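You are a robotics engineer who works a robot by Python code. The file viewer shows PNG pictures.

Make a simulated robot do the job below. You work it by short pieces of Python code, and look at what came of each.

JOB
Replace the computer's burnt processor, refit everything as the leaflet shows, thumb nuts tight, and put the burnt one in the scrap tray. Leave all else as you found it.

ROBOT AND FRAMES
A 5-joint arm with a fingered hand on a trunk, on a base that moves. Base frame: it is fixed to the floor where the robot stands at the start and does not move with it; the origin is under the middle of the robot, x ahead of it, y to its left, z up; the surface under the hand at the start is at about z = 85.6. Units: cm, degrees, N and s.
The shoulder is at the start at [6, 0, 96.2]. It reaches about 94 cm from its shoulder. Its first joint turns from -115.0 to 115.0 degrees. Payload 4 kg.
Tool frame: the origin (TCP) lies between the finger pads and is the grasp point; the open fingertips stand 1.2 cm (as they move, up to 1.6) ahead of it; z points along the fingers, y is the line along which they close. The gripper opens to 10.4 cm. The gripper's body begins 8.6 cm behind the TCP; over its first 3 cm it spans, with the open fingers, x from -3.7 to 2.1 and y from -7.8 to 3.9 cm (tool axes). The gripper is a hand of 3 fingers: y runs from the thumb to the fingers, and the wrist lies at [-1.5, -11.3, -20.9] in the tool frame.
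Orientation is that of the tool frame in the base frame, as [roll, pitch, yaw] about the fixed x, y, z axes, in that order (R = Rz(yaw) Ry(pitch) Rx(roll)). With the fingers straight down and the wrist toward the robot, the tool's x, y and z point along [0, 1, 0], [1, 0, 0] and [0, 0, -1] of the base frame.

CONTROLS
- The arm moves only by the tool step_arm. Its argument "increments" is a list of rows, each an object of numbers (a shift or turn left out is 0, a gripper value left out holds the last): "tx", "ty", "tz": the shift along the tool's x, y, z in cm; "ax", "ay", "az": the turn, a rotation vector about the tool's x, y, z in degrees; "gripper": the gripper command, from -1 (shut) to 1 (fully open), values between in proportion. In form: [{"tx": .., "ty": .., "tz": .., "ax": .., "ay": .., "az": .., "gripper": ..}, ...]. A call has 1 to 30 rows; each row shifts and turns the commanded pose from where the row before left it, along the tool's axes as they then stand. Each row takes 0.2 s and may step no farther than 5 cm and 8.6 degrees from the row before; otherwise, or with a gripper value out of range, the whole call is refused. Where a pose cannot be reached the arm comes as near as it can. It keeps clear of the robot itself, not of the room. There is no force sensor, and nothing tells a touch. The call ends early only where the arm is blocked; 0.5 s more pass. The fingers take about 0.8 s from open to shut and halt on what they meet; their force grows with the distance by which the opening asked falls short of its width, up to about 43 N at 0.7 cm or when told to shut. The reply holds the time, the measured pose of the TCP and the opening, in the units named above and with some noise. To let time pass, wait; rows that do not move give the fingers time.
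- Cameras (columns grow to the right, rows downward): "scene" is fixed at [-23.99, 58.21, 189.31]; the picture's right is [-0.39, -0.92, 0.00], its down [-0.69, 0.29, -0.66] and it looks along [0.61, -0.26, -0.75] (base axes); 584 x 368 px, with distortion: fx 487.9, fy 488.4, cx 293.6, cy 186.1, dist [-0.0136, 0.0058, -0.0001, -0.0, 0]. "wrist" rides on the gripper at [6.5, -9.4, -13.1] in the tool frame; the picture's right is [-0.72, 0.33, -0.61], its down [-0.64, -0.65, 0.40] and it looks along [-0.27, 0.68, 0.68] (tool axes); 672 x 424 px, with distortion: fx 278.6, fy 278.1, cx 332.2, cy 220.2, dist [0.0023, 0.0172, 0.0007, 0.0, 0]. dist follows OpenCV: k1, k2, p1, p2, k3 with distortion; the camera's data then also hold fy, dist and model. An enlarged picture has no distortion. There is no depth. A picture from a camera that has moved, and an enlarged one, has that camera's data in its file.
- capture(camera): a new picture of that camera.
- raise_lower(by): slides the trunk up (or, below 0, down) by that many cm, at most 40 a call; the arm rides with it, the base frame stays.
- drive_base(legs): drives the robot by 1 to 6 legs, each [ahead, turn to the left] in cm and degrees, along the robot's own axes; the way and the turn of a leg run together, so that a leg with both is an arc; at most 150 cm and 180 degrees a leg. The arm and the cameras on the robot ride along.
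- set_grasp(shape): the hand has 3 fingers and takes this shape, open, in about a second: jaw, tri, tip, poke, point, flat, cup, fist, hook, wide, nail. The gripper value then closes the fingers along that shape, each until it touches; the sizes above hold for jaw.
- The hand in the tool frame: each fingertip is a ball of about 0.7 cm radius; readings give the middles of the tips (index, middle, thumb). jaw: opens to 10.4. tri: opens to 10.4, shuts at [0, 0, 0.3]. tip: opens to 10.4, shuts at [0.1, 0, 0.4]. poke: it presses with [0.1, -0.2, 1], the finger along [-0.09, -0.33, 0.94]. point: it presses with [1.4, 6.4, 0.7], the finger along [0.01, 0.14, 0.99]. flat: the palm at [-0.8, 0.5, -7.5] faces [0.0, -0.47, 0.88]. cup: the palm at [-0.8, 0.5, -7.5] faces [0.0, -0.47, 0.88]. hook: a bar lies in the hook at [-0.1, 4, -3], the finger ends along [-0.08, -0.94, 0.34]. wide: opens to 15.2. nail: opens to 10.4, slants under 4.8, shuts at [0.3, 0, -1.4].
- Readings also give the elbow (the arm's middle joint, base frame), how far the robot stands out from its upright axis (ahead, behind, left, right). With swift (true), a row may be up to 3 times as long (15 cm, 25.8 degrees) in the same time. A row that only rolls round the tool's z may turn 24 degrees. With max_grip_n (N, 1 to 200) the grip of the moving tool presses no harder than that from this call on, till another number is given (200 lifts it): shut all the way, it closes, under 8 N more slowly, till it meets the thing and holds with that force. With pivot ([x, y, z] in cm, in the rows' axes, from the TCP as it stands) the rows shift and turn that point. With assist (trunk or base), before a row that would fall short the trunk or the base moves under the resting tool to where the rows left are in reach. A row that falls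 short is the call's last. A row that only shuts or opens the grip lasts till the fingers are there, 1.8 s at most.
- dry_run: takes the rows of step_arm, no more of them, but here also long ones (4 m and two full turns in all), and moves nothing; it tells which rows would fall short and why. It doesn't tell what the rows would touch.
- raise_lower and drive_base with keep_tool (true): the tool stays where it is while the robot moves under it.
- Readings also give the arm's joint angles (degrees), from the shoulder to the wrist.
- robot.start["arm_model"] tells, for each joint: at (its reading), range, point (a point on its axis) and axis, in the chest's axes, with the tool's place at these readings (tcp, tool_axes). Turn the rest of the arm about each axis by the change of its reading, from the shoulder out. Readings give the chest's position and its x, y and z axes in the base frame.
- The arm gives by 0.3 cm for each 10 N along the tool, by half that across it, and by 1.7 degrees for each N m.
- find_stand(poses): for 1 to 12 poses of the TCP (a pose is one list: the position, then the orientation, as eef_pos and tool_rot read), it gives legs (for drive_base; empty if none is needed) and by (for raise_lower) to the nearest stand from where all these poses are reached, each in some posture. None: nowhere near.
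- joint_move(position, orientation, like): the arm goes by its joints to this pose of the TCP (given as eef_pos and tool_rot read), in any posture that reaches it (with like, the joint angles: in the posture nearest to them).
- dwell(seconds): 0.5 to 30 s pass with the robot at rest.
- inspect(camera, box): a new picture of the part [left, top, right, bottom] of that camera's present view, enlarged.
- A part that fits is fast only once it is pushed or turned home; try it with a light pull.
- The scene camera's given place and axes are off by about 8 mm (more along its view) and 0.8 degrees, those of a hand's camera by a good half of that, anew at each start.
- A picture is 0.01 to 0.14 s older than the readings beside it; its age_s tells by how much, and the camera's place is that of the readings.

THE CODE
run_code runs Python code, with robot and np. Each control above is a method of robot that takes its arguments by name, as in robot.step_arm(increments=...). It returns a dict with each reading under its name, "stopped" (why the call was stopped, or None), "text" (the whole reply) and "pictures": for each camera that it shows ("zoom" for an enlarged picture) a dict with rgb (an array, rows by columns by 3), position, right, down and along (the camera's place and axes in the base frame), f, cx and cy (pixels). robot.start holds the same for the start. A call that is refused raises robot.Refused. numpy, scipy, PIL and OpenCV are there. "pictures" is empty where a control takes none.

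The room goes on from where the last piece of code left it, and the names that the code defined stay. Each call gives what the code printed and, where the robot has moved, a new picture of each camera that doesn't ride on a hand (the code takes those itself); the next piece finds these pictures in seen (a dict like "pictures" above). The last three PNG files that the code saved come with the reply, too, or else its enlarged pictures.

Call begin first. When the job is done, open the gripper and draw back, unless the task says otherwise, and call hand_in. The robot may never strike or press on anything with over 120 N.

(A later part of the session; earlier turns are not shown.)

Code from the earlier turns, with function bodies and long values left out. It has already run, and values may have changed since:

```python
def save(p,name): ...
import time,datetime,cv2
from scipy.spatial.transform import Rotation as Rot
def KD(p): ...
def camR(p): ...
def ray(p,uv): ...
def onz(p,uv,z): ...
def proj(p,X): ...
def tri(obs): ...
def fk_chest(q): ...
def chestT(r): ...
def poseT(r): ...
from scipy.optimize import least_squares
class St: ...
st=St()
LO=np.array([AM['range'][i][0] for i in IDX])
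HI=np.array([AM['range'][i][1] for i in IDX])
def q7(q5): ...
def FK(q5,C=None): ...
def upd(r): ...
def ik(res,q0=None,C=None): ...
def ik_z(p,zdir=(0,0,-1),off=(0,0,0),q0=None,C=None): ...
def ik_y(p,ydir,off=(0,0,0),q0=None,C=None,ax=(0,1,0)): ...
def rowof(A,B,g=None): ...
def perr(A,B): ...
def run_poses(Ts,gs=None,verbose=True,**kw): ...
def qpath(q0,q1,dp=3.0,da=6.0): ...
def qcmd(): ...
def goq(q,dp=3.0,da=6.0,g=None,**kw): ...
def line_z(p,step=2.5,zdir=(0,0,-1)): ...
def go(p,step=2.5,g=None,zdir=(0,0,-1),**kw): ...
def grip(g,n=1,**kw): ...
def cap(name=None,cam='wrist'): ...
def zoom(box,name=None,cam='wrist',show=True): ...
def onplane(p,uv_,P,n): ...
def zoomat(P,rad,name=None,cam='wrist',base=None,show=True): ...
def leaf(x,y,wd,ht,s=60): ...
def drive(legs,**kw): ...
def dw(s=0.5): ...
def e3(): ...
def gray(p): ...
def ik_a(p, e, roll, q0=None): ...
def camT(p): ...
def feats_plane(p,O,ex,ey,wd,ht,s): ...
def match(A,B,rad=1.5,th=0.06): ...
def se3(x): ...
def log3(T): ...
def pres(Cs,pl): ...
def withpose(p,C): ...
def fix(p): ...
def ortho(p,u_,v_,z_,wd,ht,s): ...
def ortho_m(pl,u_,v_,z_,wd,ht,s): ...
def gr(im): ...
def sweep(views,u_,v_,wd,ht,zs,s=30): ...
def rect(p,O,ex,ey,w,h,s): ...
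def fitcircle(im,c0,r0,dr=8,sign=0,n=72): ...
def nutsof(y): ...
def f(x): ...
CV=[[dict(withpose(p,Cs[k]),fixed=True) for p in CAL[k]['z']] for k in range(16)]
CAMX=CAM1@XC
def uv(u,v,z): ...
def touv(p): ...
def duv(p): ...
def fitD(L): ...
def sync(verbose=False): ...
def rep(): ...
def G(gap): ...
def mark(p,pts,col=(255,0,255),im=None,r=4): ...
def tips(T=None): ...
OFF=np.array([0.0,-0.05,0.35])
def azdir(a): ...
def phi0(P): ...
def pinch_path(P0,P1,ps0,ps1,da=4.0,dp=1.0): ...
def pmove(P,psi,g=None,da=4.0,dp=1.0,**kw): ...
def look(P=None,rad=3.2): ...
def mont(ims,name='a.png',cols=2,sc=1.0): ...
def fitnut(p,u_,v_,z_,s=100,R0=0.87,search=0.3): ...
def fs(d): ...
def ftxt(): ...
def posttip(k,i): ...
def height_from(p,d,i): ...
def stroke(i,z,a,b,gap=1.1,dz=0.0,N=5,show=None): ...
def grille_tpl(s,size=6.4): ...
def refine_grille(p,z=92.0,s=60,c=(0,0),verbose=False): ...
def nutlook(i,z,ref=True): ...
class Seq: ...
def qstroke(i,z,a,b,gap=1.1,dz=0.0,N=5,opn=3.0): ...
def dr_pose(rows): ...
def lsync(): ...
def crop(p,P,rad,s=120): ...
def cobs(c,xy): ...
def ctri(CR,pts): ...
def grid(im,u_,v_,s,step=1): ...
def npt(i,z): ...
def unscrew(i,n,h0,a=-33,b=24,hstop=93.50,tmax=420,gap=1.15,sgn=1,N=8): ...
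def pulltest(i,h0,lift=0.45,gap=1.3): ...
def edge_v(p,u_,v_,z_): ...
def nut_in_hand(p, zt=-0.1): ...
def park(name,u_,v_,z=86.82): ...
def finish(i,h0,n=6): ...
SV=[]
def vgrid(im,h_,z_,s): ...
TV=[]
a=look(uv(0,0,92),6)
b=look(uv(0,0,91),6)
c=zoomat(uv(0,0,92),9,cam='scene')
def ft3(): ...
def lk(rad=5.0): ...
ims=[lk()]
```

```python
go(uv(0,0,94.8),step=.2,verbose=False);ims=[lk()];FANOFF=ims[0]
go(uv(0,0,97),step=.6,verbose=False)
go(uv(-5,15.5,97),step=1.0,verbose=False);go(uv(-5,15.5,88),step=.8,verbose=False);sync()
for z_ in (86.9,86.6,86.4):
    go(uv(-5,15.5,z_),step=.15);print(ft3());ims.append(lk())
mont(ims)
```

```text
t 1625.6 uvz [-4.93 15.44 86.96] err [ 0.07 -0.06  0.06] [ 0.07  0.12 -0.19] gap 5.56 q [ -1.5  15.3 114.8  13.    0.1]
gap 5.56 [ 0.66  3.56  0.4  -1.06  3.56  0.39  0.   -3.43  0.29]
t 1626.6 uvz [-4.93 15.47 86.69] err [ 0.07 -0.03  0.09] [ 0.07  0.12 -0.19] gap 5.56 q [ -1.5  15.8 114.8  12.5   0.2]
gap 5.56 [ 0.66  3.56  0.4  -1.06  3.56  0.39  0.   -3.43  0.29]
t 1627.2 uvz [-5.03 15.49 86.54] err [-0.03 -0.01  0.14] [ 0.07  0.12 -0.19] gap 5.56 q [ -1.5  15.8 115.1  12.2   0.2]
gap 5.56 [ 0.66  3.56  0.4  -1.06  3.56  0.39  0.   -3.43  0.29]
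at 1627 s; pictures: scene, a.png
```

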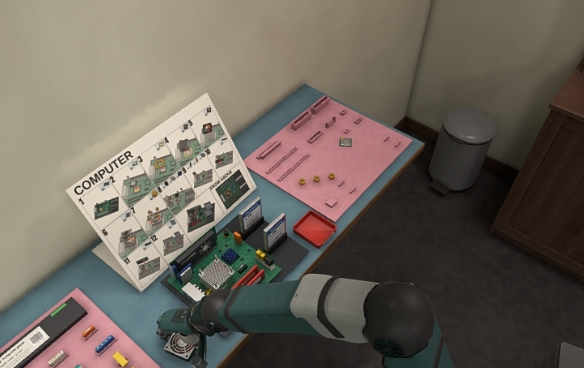

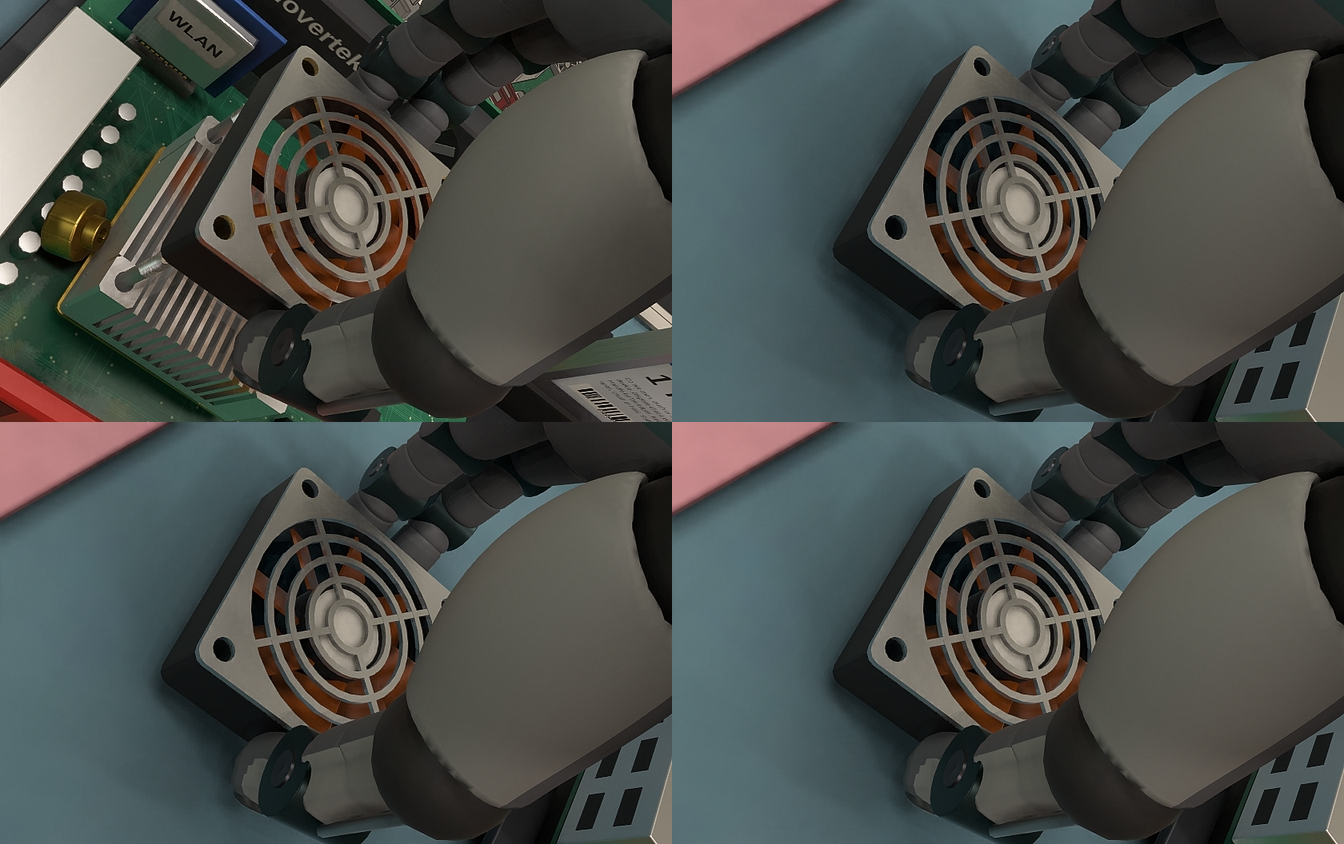

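```python
def imshift(pa,pb,box):
    a=gray(pa).astype(np.float32);b=gray(pb).astype(np.float32);x0,y0,x1,y1=box
    R=cv2.matchTemplate(b[max(0,y0-25):y1+25,max(0,x0-25):x1+25],a[y0:y1,x0:x1],cv2.TM_CCOEFF_NORMED);y,x=np.unravel_index(R.argmax(),R.shape)
    def sub(a,i): return 0 if i in(0,len(a)-1) else .5*(a[i-1]-a[i+1])/(a[i-1]-2*a[i]+a[i+1])
    return np.array([x+sub(R[y],x)-min(25,x0),y+sub(R[:,x],y)-min(25,y0),R.max()])
ref=ims[1]
for z_ in (86.25,86.1,85.95):
    go(uv(-5,15.5,z_),step=.15);p=lk();s=imshift(ref,p,(270,130,400,260));print(s,ft3())
    if np.hypot(*s[:2])>1.0:break
a=lk();grip(G(6.4),n=3,verbose=False);grip(G(7.4),n=3,verbose=False);b=lk();print(imshift(a,b,(270,130,400,260)))
FANPARK=st.Tc.copy()
go(uv(-5,15.5,93),step=1);c=look(uv(-5,15.5,86.5),5)
mont([a,b,c])
```

```text
t 1628.1 uvz [-4.92 15.59 86.39] err [0.08 0.09 0.14] [ 0.04  0.22 -0.1 ] gap 5.56 q [ -1.5  16.2 115.   12.    0.2]
[ 0. -0.  1.] gap 5.56 [ 0.66  3.56  0.4  -1.06  3.56  0.39  0.   -3.43  0.29]
t 1628.7 uvz [-4.95 15.56 86.34] err [0.05 0.06 0.24] [ 0.12 -0.07 -0.19] gap 5.57 q [ -1.5  16.1 115.2  11.6   0.1]
[ 0.03 -0.21  0.99] gap 5.57 [ 0.66  3.56  0.4  -1.06  3.56  0.39  0.   -3.43  0.29]
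t 1629.2 uvz [-4.99 15.56 86.24] err [0.01 0.06 0.29] [ 0.15 -0.16 -0.19] gap 5.56 q [ -1.5  16.2 115.3  11.3   0.1]
[-0.04  0.01  0.99] gap 5.56 [ 0.66  3.56  0.4  -1.06  3.56  0.39  0.   -3.43  0.29]
[-2.01  1.39  0.94]
t 1634.2 uvz [-5.07 15.36 92.99] err [-0.07 -0.14 -0.01] [-0.06  0.19 -0.26] gap 7.48 q [ -1.3  10.1 110.8  22.2   0.1]
at 1634 s; pictures: scene, a.png
```

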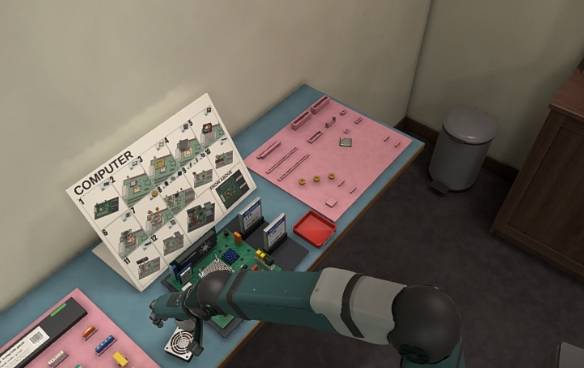

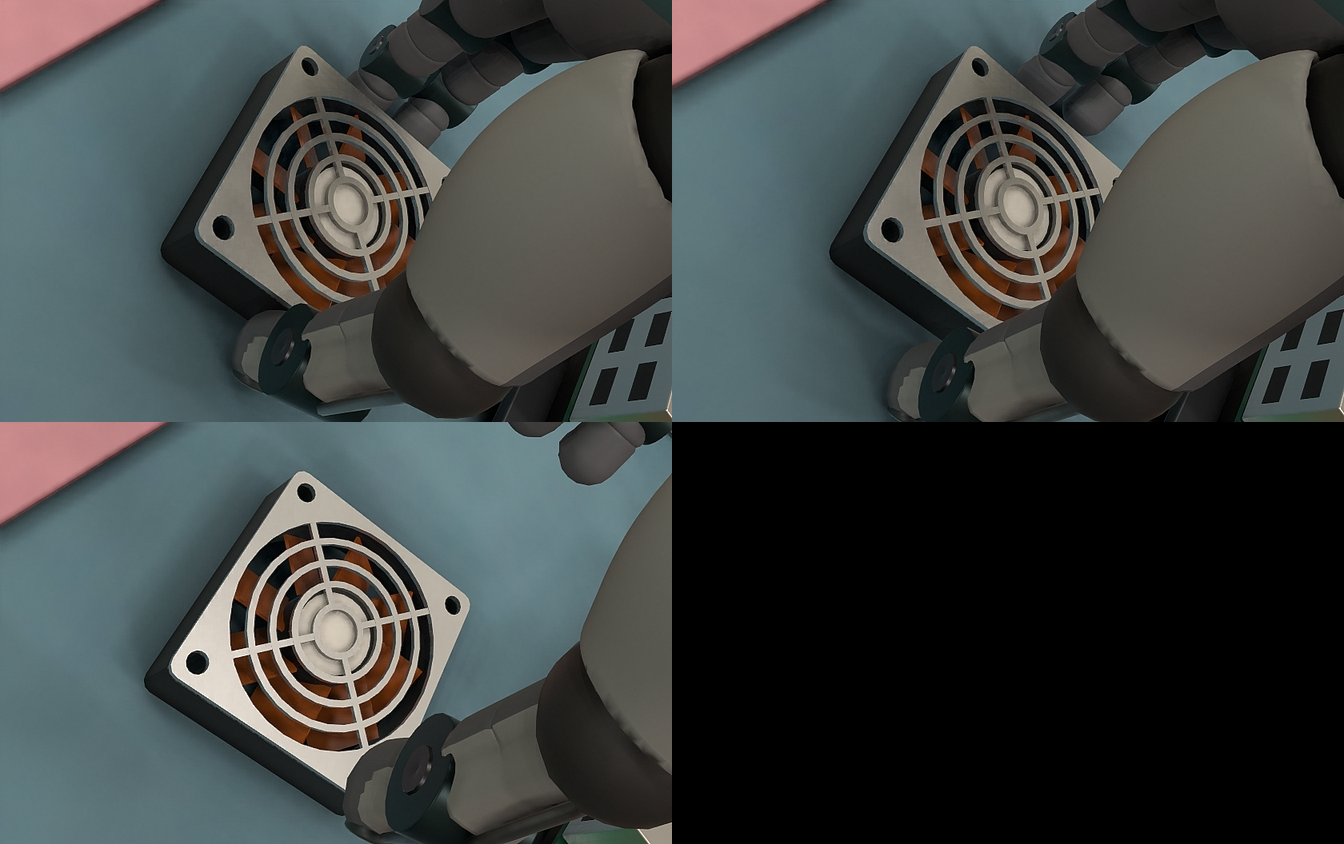

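```python
go(uv(-5,15.5,98),step=2,verbose=False,g=G(6.9));go(uv(0,0,98),step=2.5,verbose=False);sync()
a=look(uv(0,0,90),6)
go(uv(0.05,-0.05,92),step=1.2,verbose=False);go(uv(0.05,-0.05,90.0),step=.3);print(touv(tips()));b=lk(6)
c=zoomat(uv(0,0,91),8,cam='scene')
mont([a,b,c])
```

```text
t 1640.4 uvz [ 0.26 -0.02 89.81] err [ 0.21  0.03 -0.19] [-0.   -0.1   0.11] gap 7.01 q [ 15.4  16.3 108.   18.6  -0.2]
[[ 4.5   0.61 89.4 ]
 [ 4.38 -1.12 89.41]
 [-4.02  0.02 89.49]]
at 1640 s; pictures: scene, a.png
```

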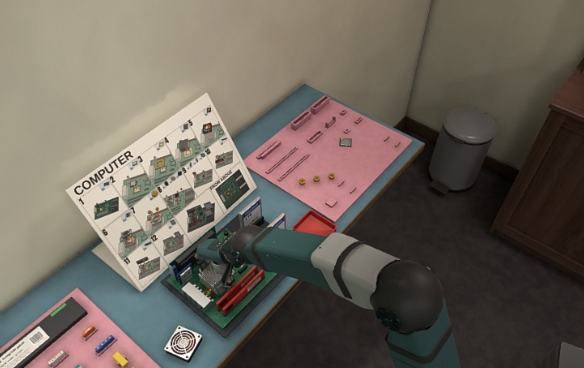

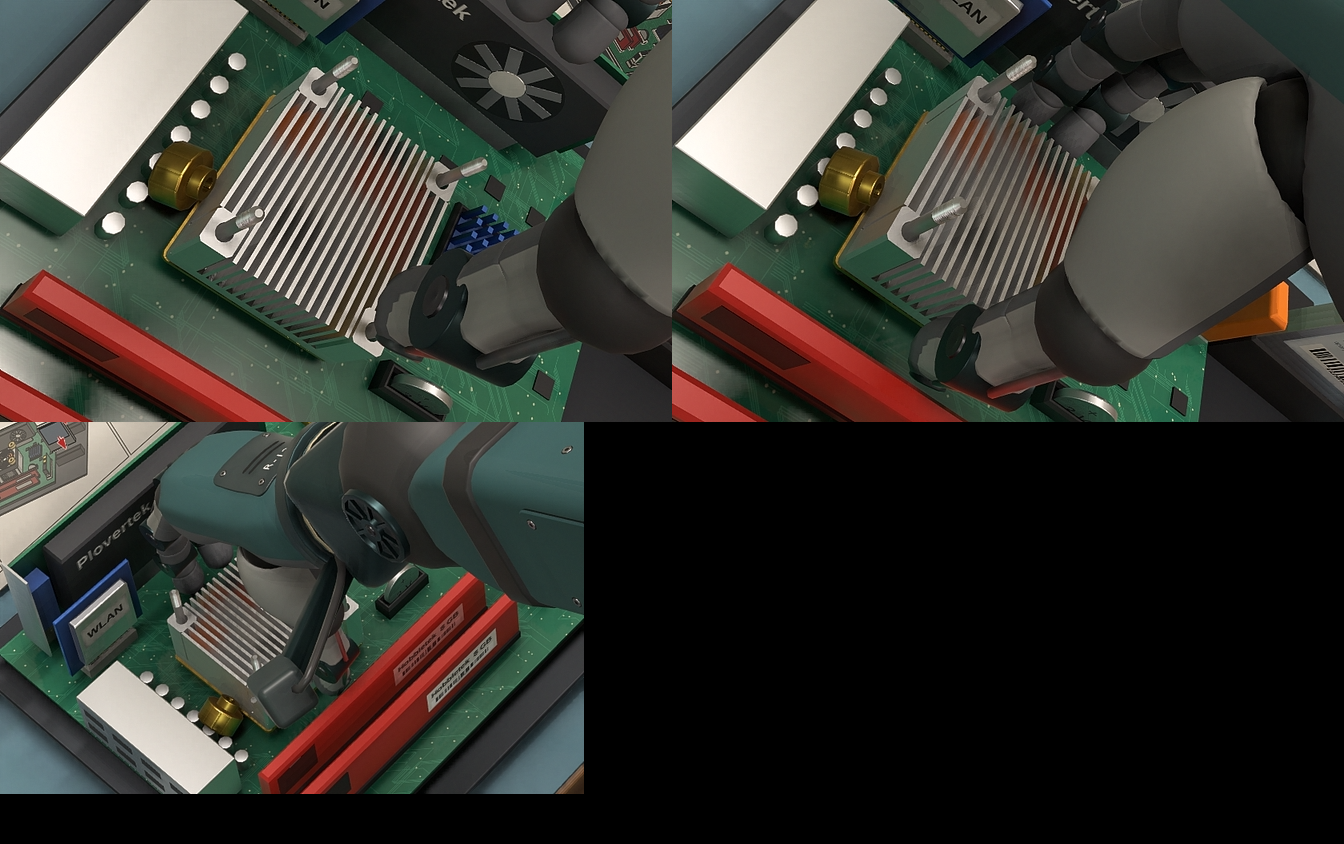

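```python
grip(G(5.3),n=7,max_grip_n=8);print(ft3());ims=[lk(6)];HSZ=st.T[2,3]
for z_ in (90.6,91.6,93.0):
    go(uv(0.0,-0.05,z_),step=.15);print(ft3());ims.append(lk(6))
mont(ims)
```

```text
t 1642.8 uvz [ 0.27 -0.02 89.79] err [ 0.22  0.03 -0.21] [-0.   -0.1   0.11] gap 5.45 q [ 15.4  16.3 108.   18.5  -0.2]
gap 5.45 [ 0.56  3.34  0.45 -1.13  3.26  0.38  0.04 -3.6   0.3 ]
t 1644.3 uvz [ 0.14  0.07 90.55] err [ 0.14  0.12 -0.05] [-0.1  -0.2   0.21] gap 5.43 q [ 15.4  15.6 107.9  19.2  -0.2]
gap 5.43 [ 0.62  3.41  0.47 -1.06  3.42  0.48  0.04 -3.6   0.3 ]
t 1646.1 uvz [ 0.15 -0.12 91.5 ] err [ 0.15 -0.07 -0.1 ] [-0.2  -0.1   0.12] gap 5.43 q [ 15.5  14.9 107.2  20.8  -0.3]
gap 5.43 [ 0.62  3.41  0.47 -1.06  3.42  0.48  0.08 -3.54  0.31]
t 1648.5 uvz [ 0.06 -0.11 92.96] err [ 0.06 -0.06 -0.04] [-0.1  -0.2   0.17] gap 5.43 q [ 15.5  13.8 106.1  22.8  -0.2]
gap 5.43 [ 0.62  3.41  0.47 -1.06  3.42  0.48 -0.02 -3.54  0.26]
at 1648 s; pictures: scene, a.png
```

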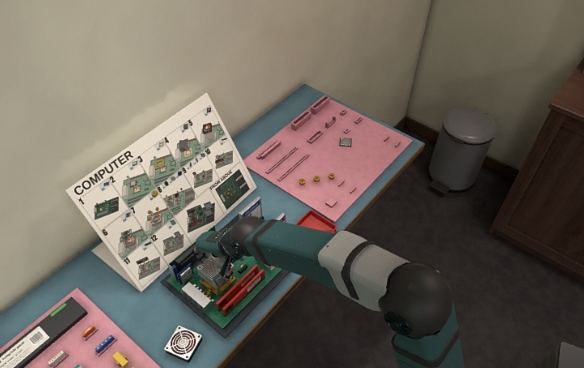

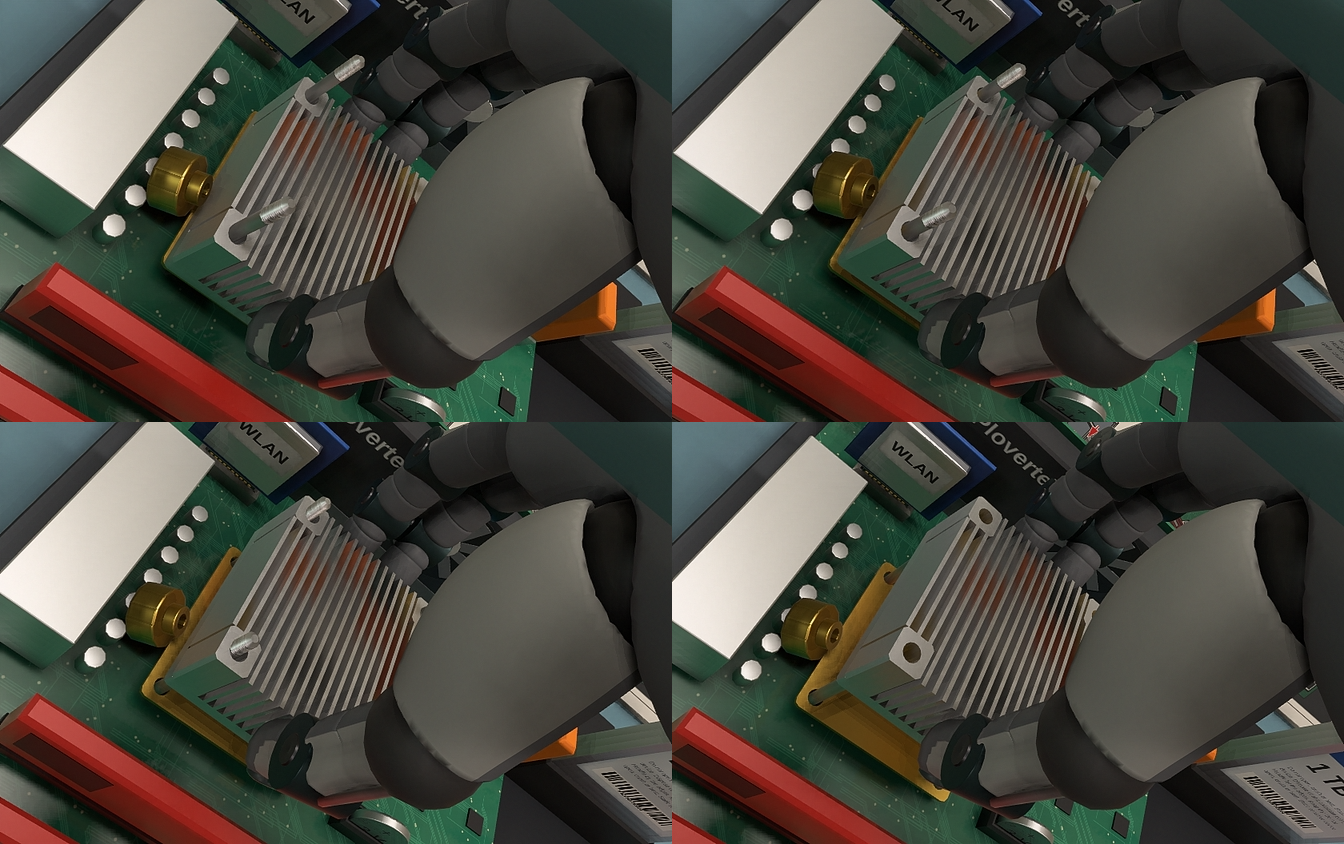

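```python
go(uv(0.0,-0.05,96.0),step=.2,verbose=False);ims=[lk(6)];HSOFF=ims[0]
go(uv(0,0,98.5),step=.8,verbose=False)
go(uv(1,16,98.5),step=1.5,verbose=False);go(uv(5,16.5,95),step=1.2,verbose=False);go(uv(5,16.5,88.5),step=1,verbose=False);sync()
for z_ in (87.7,87.45,87.3):
    go(uv(5,16.5,z_),step=.15)
a=lk(6);grip(G(6.4),n=3,verbose=False);grip(G(7.4),n=3,verbose=False);b=lk(6);print(imshift(a,b,(270,130,380,260)))
HSPARK=st.Tc.copy()
go(uv(5,16.5,94),step=1);c=look(uv(5,16.5,87),5)
mont(ims+[a,b,c])
```

```text
t 1660.2 uvz [ 4.91 16.36 87.66] err [-0.09 -0.14 -0.04] [-0.1  -0.03  0.  ] gap 5.42 q [ 0.3 28.9 92.8 21.3 -0.2]
t 1661.1 uvz [ 4.97 16.38 87.53] err [-0.03 -0.12  0.08] [-0.17 -0.15 -0.  ] gap 5.42 q [ 0.4 29.1 92.7 21.2 -0.3]
t 1661.5 uvz [ 5.03 16.5  87.33] err [0.03 0.   0.03] [-0.07 -0.12  0.  ] gap 5.42 q [ 0.3 29.2 92.8 21.  -0.2]
[0.07 0.21 0.99]
t 1665.8 uvz [ 4.92 16.38 94.02] err [-0.08 -0.12  0.02] [-0.07 -0.12  0.  ] gap 7.34 q [ 0.3 24.9 88.1 30.  -0.2]
at 1666 s; pictures: scene, a.png
```

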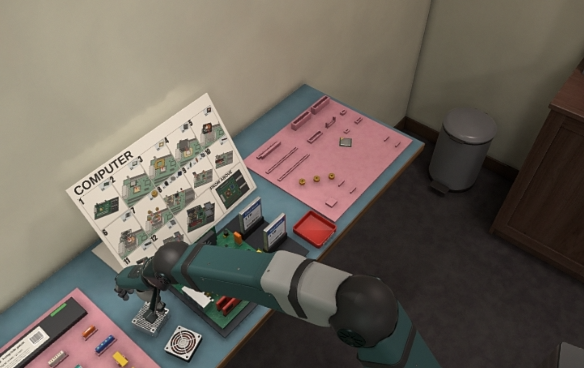

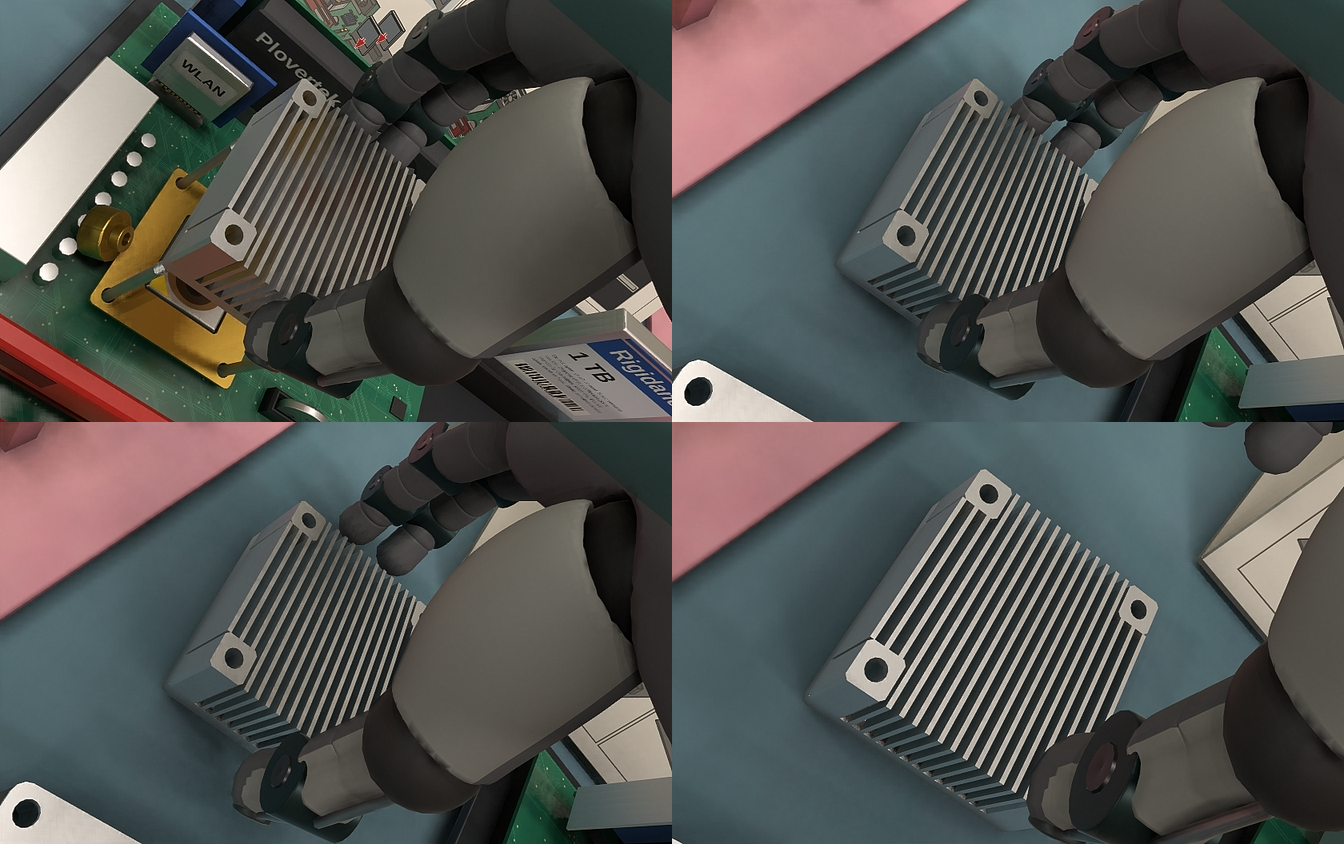

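```python
go(uv(3,16,100),step=2,verbose=False)
FV=[]
for pos,e,roll in ((uv(-3,-4,100),40,0),(uv(0,1,100),45,-25),(uv(3,-5,102),75,0),(uv(2,-3,100),55,-25),(uv(0,-1,99),60,20)):
    goq(ik_a(pos,e,roll),verbose=False);dw(.5);FV.append(look(uv(0,0.5,89),6.5))
# landmarks: capacitor tops and chips, fitted in the calibrated views
def gmag(im):
    f=cv2.GaussianBlur(np.log(im.astype(np.float32)+20),(0,0),1.0)
    g=np.sqrt((cv2.Sobel(f,cv2.CV_32F,1,0)**2+cv2.Sobel(f,cv2.CV_32F,0,1)**2).sum(2));return np.sqrt(g)
def tpl_shape(kind,size,s,half):
    n=int(2*half*s);yy,xx=(np.mgrid[:n,:n]-n/2)/s
    d=np.hypot(xx,yy)-size if kind=='c' else np.maximum(np.abs(xx),np.abs(yy))-size
    return np.exp(-(d*s/1.8)**2/2).astype(np.float32)
def findlm(p,lm,srch=0.3,s=60):
    kind,size,(u_,v_,z_)=lm;half=size+0.12;T=tpl_shape(kind,size,s,half)
    im=ortho(p,u_,v_,z_,2*(half+srch),2*(half+srch),s)
    if (im.sum(2)==0).any():return None
    R=cv2.matchTemplate(gmag(im),T,cv2.TM_CCOEFF_NORMED);y,x=np.unravel_index(R.argmax(),R.shape)
    if y in(0,R.shape[0]-1) or x in(0,R.shape[1]-1):return None
    sub=lambda a,i:.5*(a[i-1]-a[i+1])/(a[i-1]-2*a[i]+a[i+1]);o=(im.shape[0]-T.shape[0])/2
    return uv(u_-(y+sub(R[:,x],y)-o)/s,v_-(x+sub(R[y],x)-o)/s,z_),R.max()
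LM0=[('c',.29,(u_-0.1,4.64,87.86)) for u_ in range(-3,4)]+[('s',.35,(u_,v_,87.0)) for u_,v_ in ((5.2,-0.3),(5.0,-4.2),(5.6,-6.4),(5.6,-8.6),(-0.3,-8.2),(0.3,-11.2))]
mont([grid(ortho_m(CV[k],1,-2,87.0,22,16,34),1,-2,34) for k in (5,7)],'b.png')
mont(FV,cols=3,sc=.8)
```

```text
at 1679 s; pictures: scene, b.png, a.png
```

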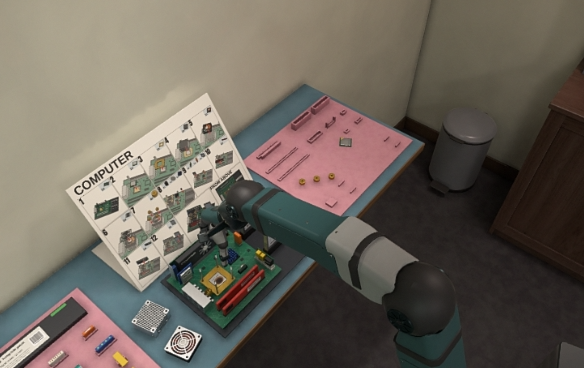

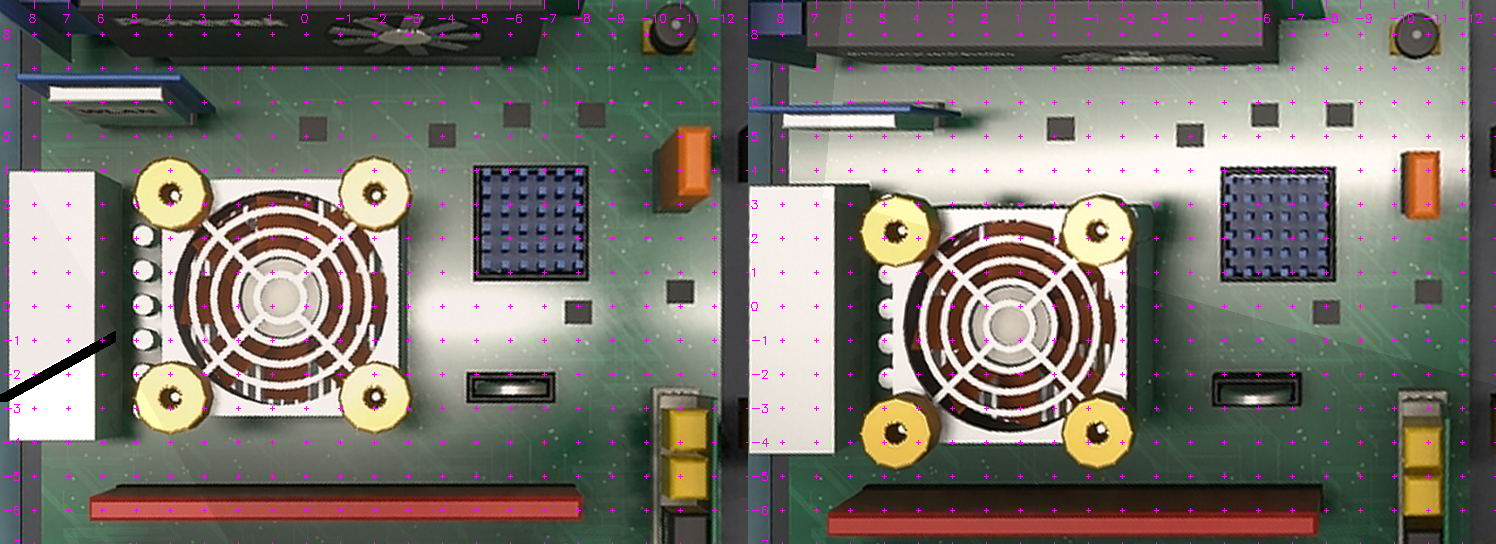

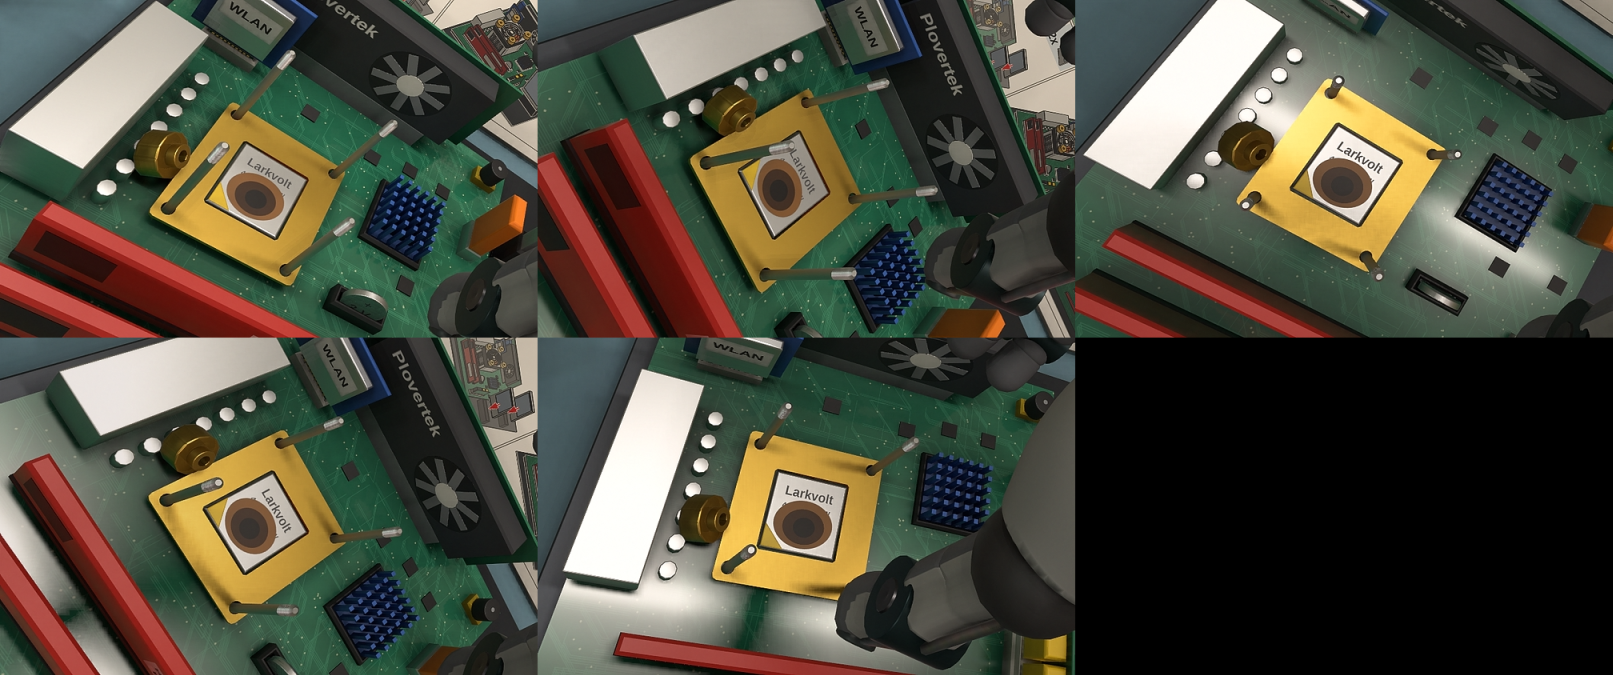

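```python
LM0=[('c',.29,(u_-0.1,4.64,87.86)) for u_ in range(-3,4)]+[('s',.37,(u_,v_,87.0)) for u_,v_ in ((5.2,-0.2),(5.0,-4.0),(5.6,-6.2),(5.6,-8.4),(-0.2,-8.0),(0.4,-11.0))]
LM=[]
for lm in LM0:
    obs=[]
    for k in range(16):
        for p in CV[k]:
            r_=findlm(p,lm,0.25)
            if r_ and r_[1]>0.6: obs.append((p,proj(p,r_[0])[0]));break
    if len(obs)<4:print('few',lm);continue
    X,e=tri(obs);obs=[o for o,ee in zip(obs,e) if ee<max(0.04,2.5*np.median(e))];X,e=tri(obs)
    print(touv(X),len(obs),e.max().round(3));LM.append((lm[0],lm[1],tuple(touv(X))))
def refine(p,verbose=False,srch=0.35,thr=0.55):
    p=fix(p);obs=[]
    for lm in LM:
        r_=findlm(p,lm,srch)
        if r_ and r_[1]>thr:
            d=r_[0]-p['position'];obs.append((uv(*lm[2]),d/np.linalg.norm(d)))
    if len(obs)<2:
        if verbose:print('no landmarks')
        return p
    P=np.array([o[0] for o in obs]);D=np.array([o[1] for o in obs]);o=np.array(p['position'])
    def f(x):
        Dr=Rot.from_rotvec(np.radians(x[3:])).apply(D)
        return np.r_[np.cross(P-o-x[:3],Dr).ravel()/0.015,x[:3]/0.1,x[3:]/0.07]
    s=least_squares(f,np.zeros(6),loss='cauchy',f_scale=1.5)
    C=camT(p);C[:3,3]+=s.x[:3];C[:3,:3]=Rot.from_rotvec(np.radians(s.x[3:])).as_matrix()@C[:3,:3]
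    q=withpose(p,C);q['Tv']=C@np.linalg.inv(CAMX);q['nlm']=len(obs)
    if verbose:print('lm',len(obs),duv(s.x[:3]),s.x[3:],'res',(np.median(np.abs(s.fun[:-6]))*.015).round(3),'tcp',touv(q['Tv'][:3,3]))
    return q
FV=[refine(p,True) for p in FV]
print('frame top',sweep([[p] for p in FV],2.0,-2.0,2.6,2.6,np.arange(87,88,.025),40))
print('lid top',sweep([[p] for p in FV],0,0,2.4,2.4,np.arange(87,88,.025),40))
print('board',sweep([[p] for p in (FV[0],FV[1],FV[3])],-4,0,2.5,1.2,np.arange(86,87.5,.025),50),sweep([[p] for p in (FV[0],FV[1],FV[3],FV[4])],4.2,-2,1.5,1.2,np.arange(86,87.5,.025),50))
mont([grid(ortho(FV[k],0,0.5,87.45,12,12,60),0,0.5,60) for k in (2,4)],'b.png')
CR=[crop(p,uv(-1.1,3.8,88.0),1.8) for p in FV];mont([c[0] for c in CR],cols=3)
```

```text
[-3.    4.59 87.81] 8 0.009
[-2.    4.59 87.79] 9 0.013
[-1.    4.59 87.8 ] 9 0.013
[ 0.    4.6  87.79] 10 0.014
[ 1.    4.6  87.78] 11 0.015
[ 2.    4.6  87.78] 12 0.018
[ 3.    4.6  87.77] 11 0.014
[ 5.22 -0.18 87.04] 4 0.017
[ 5.02 -4.   87.03] 4 0.01
[ 5.62 -6.2  87.03] 8 0.024
[ 5.62 -8.39 87.03] 12 0.018
[-0.18 -8.   87.03] 10 0.013
[  0.42 -11.    87.03] 9 0.022
lm 10 [ 0.06 -0.04  0.05] [-0.   -0.01 -0.01] res 0.002 tcp [ -2.84  -4.29 100.41]
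lm 8 [ 0.02  0.06 -0.04] [0.01 0.   0.11] res 0.002 tcp [ -0.05   0.93 100.07]
lm 12 [ 0.08 -0.03  0.02] [ 0.   -0.01  0.  ] res 0.003 tcp [  2.91  -5.11 102.01]
lm 9 [-0.04  0.01 -0.07] [-0.    0.02 -0.01] res 0.002 tcp [  1.92  -3.16 100.05]
lm 10 [-0.05 -0.12 -0.04] [-0.01  0.01 -0.04] res 0.003 tcp [ 0.04 -1.08 99.15]
frame top (87.6, 0.83)
lid top (87.65, 0.95)
board (87.0, 0.46) (86.98, 0.82)
at 1679 s; pictures: b.png, a.png
```

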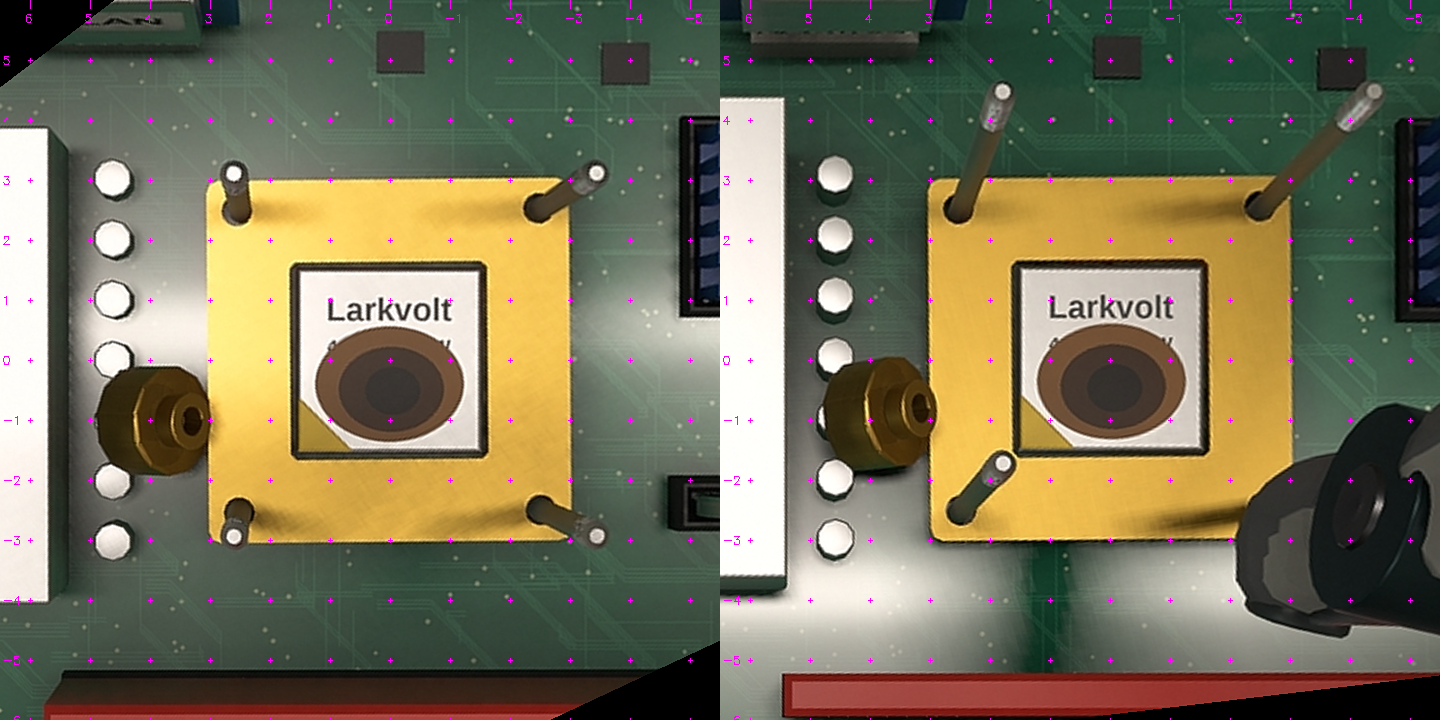

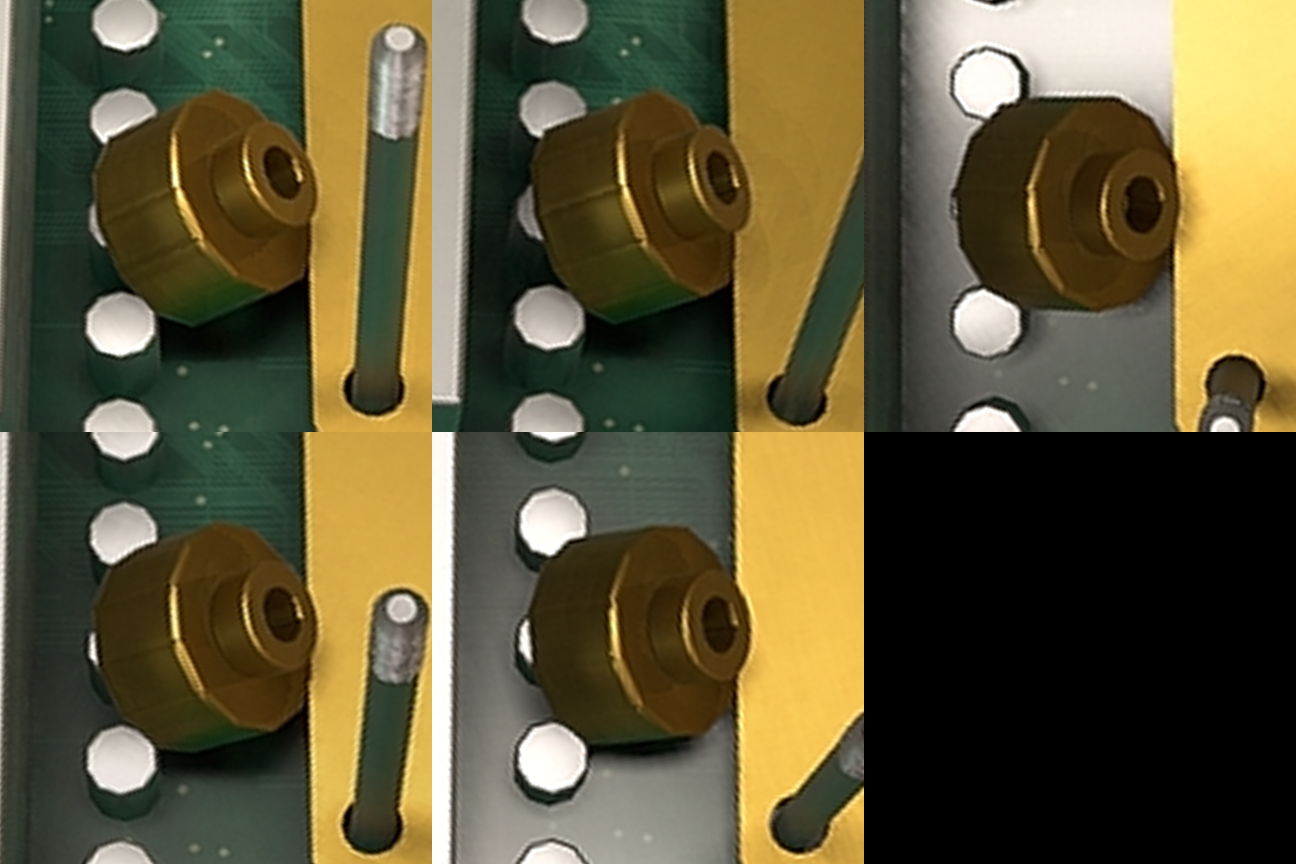

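```python
A,e=ctri(CR,[(283,172),(291,177),(279,206),(283,185),(287,195)]);print('collar end',touv(A),e)
Bk,e=ctri(CR,[(238,190),(240,194),(240,204),(238,196),(240,200)]);print('knurl face',touv(Bk),e)
from scipy.ndimage import map_coordinates as mc
def nut_edges(c,d,n=24):
    # c: centre of the knurl; d: unit axis toward the collar
    a=np.cross(d,[0.3,0.5,0.1]);a/=np.linalg.norm(a);b=np.cross(d,a);t=np.linspace(0,2*np.pi,n+1)
    ring=lambda r,h:c+d*h+r*(np.cos(t)[:,None]*a+np.sin(t)[:,None]*b)
    return [ring(.885,-.45),ring(.885,.45),ring(.46,.45),ring(.46,.85),ring(.23,.85),ring(.23,-.45)]
def drawc(c,curves,col=(255,0,255)):
    im=c[0].copy();O,ex,ey,n,s,p=c[1];o=np.array(p['position']);nn=np.cross(ex,ey)
    for C in curves:
        D=C-o;X=o+D*(((O-o)@nn)/(D@nn))[:,None];xy=np.c_[n/2+(X-O)@ex*s,n/2-(X-O)@ey*s]
        cv2.polylines(im,[np.round(xy*16).astype(np.int32)],False,col,1,cv2.LINE_AA,4)
    return im
d=(A-Bk)/np.linalg.norm(A-Bk);NC=A-0.85*d;print('axis',duv(d),np.linalg.norm(A-Bk),'centre',touv(NC))
mont([drawc(c,nut_edges(NC,d)[:5]) for c in CR],cols=3)
C2=st.C.copy();C2[2,3]+=22
for z_ in (88.15,92,100,104):
    for roll in (170,-170):
        def res(T): return np.r_[T[:3,3]+T[:3,:3]@OFF-uv(-1.03,3.75,z_),30*(T[2,1]-np.sin(np.radians(4)))]
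        s=least_squares(lambda x:res(FK(np.r_[x,roll],C2)),[10,60,55,100]);T=FK(np.r_[s.x,roll],C2)
        print(z_,roll,s.x,np.abs(s.fun).max().round(3),'y',duv(T[:3,1]),'z',duv(T[:3,2]))
```

```text
collar end [-1.01  3.25 88.55] [0.01 0.01 0.01 0.01 0.  ]
knurl face [-1.    3.61 88.22] [0.02 0.02 0.02 0.01 0.01]
axis [-0.03 -0.74  0.67] 0.4924165479086569 centre [-0.98  3.88 87.97]
88.15 170 [  9.02  79.88  35.49 106.08] 0.0 y [-0.97 -0.24  0.07] z [-0.1   0.1  -0.99]
88.15 -170 [  7.65  81.95  31.92 107.58] 0.0 y [-1.    0.01  0.07] z [-0.07 -0.11 -0.99]
92 170 [  9.02  74.99  38.77 107.7 ] 0.0 y [-0.97 -0.24  0.07] z [-0.1   0.1  -0.99]
92 -170 [  7.65  76.75  35.84 108.86] 0.0 y [-1.    0.01  0.07] z [-0.07 -0.11 -0.99]
100 170 [  9.02  67.52  40.16 113.77] 0.0 y [-0.97 -0.24  0.07] z [-0.1   0.1  -0.99]
100 -170 [  7.65  69.08  37.69 114.68] 0.0 y [-1.    0.01  0.07] z [-0.07 -0.11 -0.99]
104 170 [  9.01  65.06  38.37 118.02] 0.0 y [-0.97 -0.24  0.07] z [-0.1   0.1  -0.99]
104 -170 [  7.65  66.65  35.89 118.91] 0.0 y [-1.    0.01  0.07] z [-0.07 -0.11 -0.99]
at 1679 s; pictures: a.png
```

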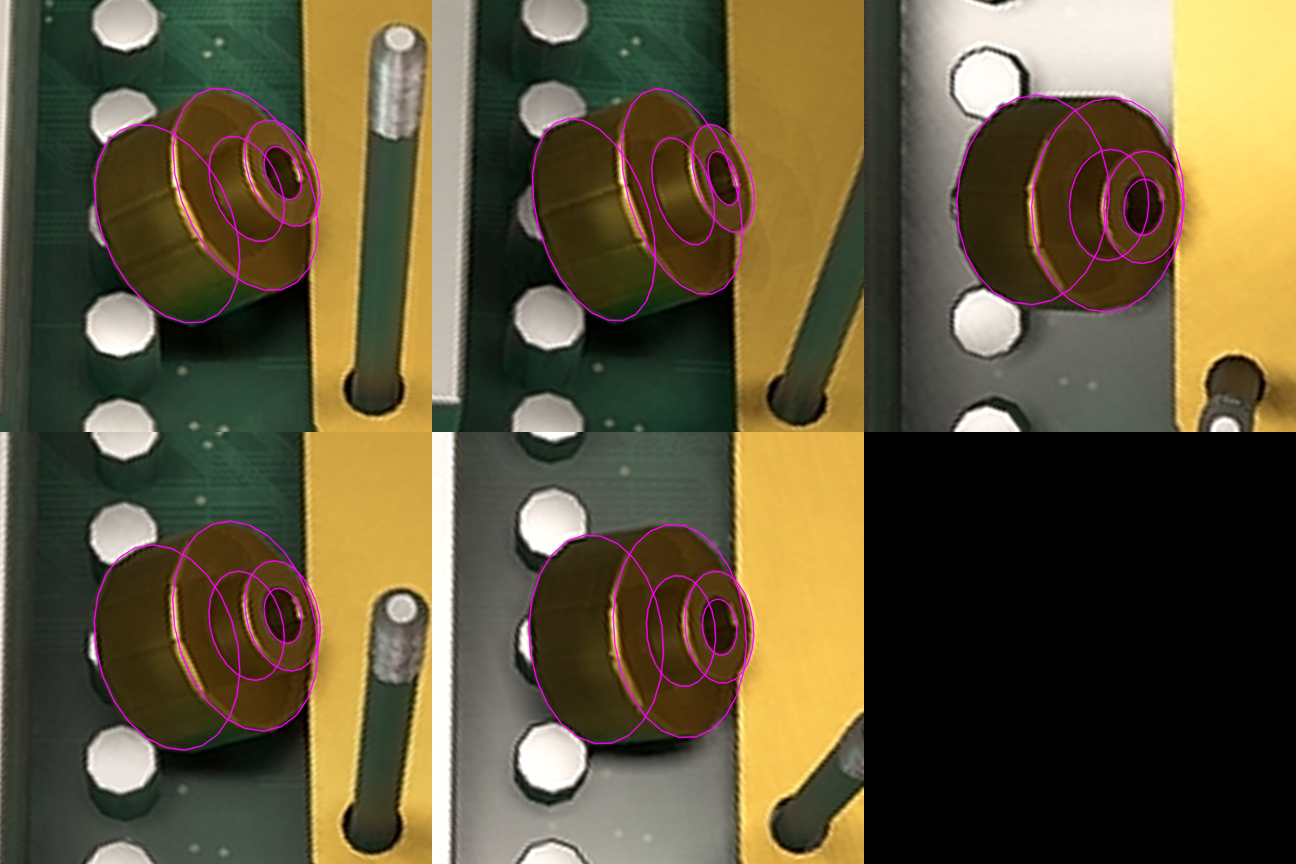

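```python
def trunk(by,**kw):
    r=upd(robot.raise_lower(by=by,**kw));print(r['stopped'],r['chest position']);sync()
HP=np.array([[6.5,-9.4,-13.1],[8.5,-11.5,-11],[4.5,-7.4,-11],[8.5,-7.4,-11],[0,2.5,1.1],[0,-2.5,1.1],[-1.2,4.6,-1.8],[-2,0,-2],[0,-6,-9],[-1.5,-11.3,-20.9]])
def clearance(Ts):
    P=np.array([touv(HP@T[:3,:3].T+T[:3,3]) for T in Ts]).reshape(-1,3)
    leaf=(12.6+(P[:,2]-85)*np.tan(np.radians(29))-P[:,0])*np.cos(np.radians(29))
    return 'min z %.1f, to leaflet %.1f'%(P[:,2].min(),leaf.min())
def ik_roll(P,roll,pitch=0.0,off=None,q0=None):
    off=OFF if off is None else off
    def res(T): return np.r_[T[:3,3]+T[:3,:3]@off-P,30*(T[2,1]-np.sin(np.radians(pitch)))]
    s=least_squares(lambda x:res(FK(np.r_[x,roll])),(qcmd() if q0 is None else q0)[:4]);q=np.r_[s.x,roll]
    assert np.abs(s.fun).max()<.02 and np.all(q>LO) and np.all(q<HI),(q,s.fun)
    return q
go(uv(-4,2,102),verbose=False)
upd(robot.set_grasp(shape='tip'));grip(G(2.5),n=2,verbose=False)
trunk(12);go(uv(-4,2,104),verbose=False);trunk(11);go(uv(-4,2,104))
qa=ik_a(uv(-4,2,104),85,-85);qb=ik_a(uv(-3,3,102),115,-170);qc=ik_roll(uv(-0.98,3.78,96),-170,4,q0=qb);print(qa,qb,qc)
for x,y in ((qcmd(),qa),(qa,qb),(qb,qc)):print(clearance(qpath(x,y)))
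```

```text
None [-15.6, 19.97, 108.17]
None [-15.68, 20.01, 119.01]
t 1690.0 uvz [ -3.94   2.   103.98] err [ 0.06 -0.   -0.02] [-0.1  -0.   -0.05] gap 2.4 q [ 13.3  19.5 120.7   2.9   0. ]
[  7.92  31.53  95.48  47.99 -85.  ] [   8.37   47.12   73.18   84.7  -170.  ] [   7.76   73.45   37.14  110.85 -170.  ]
min z 101.1, to leaflet 19.9
min z 100.4, to leaflet 19.3
min z 95.1, to leaflet 12.1
at 1690 s; pictures: scene
```

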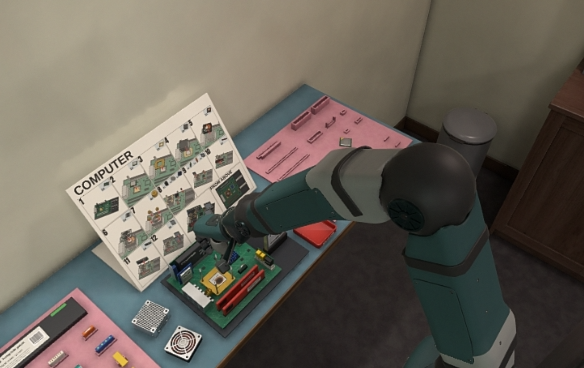

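```python
goq(qa);goq(qb);goq(qc,dp=1.5,da=4);sync(True);dw(.5)
NP=uv(-0.98,3.78,88.12)
p=refine(look(uv(-1,3,89.5),6),True);print(touv(st.T[:3,3]),touv(st.Tc[:3,3]))
def mark2(p,T=None):
    T=p.get('Tv',p['T']);return mark(p,tips(T)[[0,2]],(0,255,255),mark(p,[NC]))
mont([mark2(p),zoomat(uv(0,3,93),11,cam='scene')])
```

```text
t 1693.6 uvz [ -3.97   1.87 103.92] err [ 0.03 -0.13 -0.08] [0.06 0.06 0.05] gap 2.4 q [  7.9  31.6  95.3  48.1 -85.1]
t 1697.1 uvz [ -2.99   2.95 101.99] err [ 0.01 -0.05 -0.01] [0.02 0.11 0.14] gap 2.4 q [   8.4   47.2   73.1   84.8 -170.2]
t 1698.6 uvz [-0.93  3.83 96.5 ] err [0.11 0.01 0.13] [-0.2  -0.11  0.01] gap 2.4 q [   7.6   73.5   36.8  111.1 -169.8]
sync [0.03 0.07 0.01] [ 0.01  0.   -0.04] 0.09492119248298536
lm 5 [-0.1  -0.03  0.06] [-0.01  0.02  0.01] res 0.002 tcp [-0.95  3.73 96.49]
[-0.89  3.81 96.48] [-0.98  3.87 96.37]
at 1699 s; pictures: scene, a.png
```

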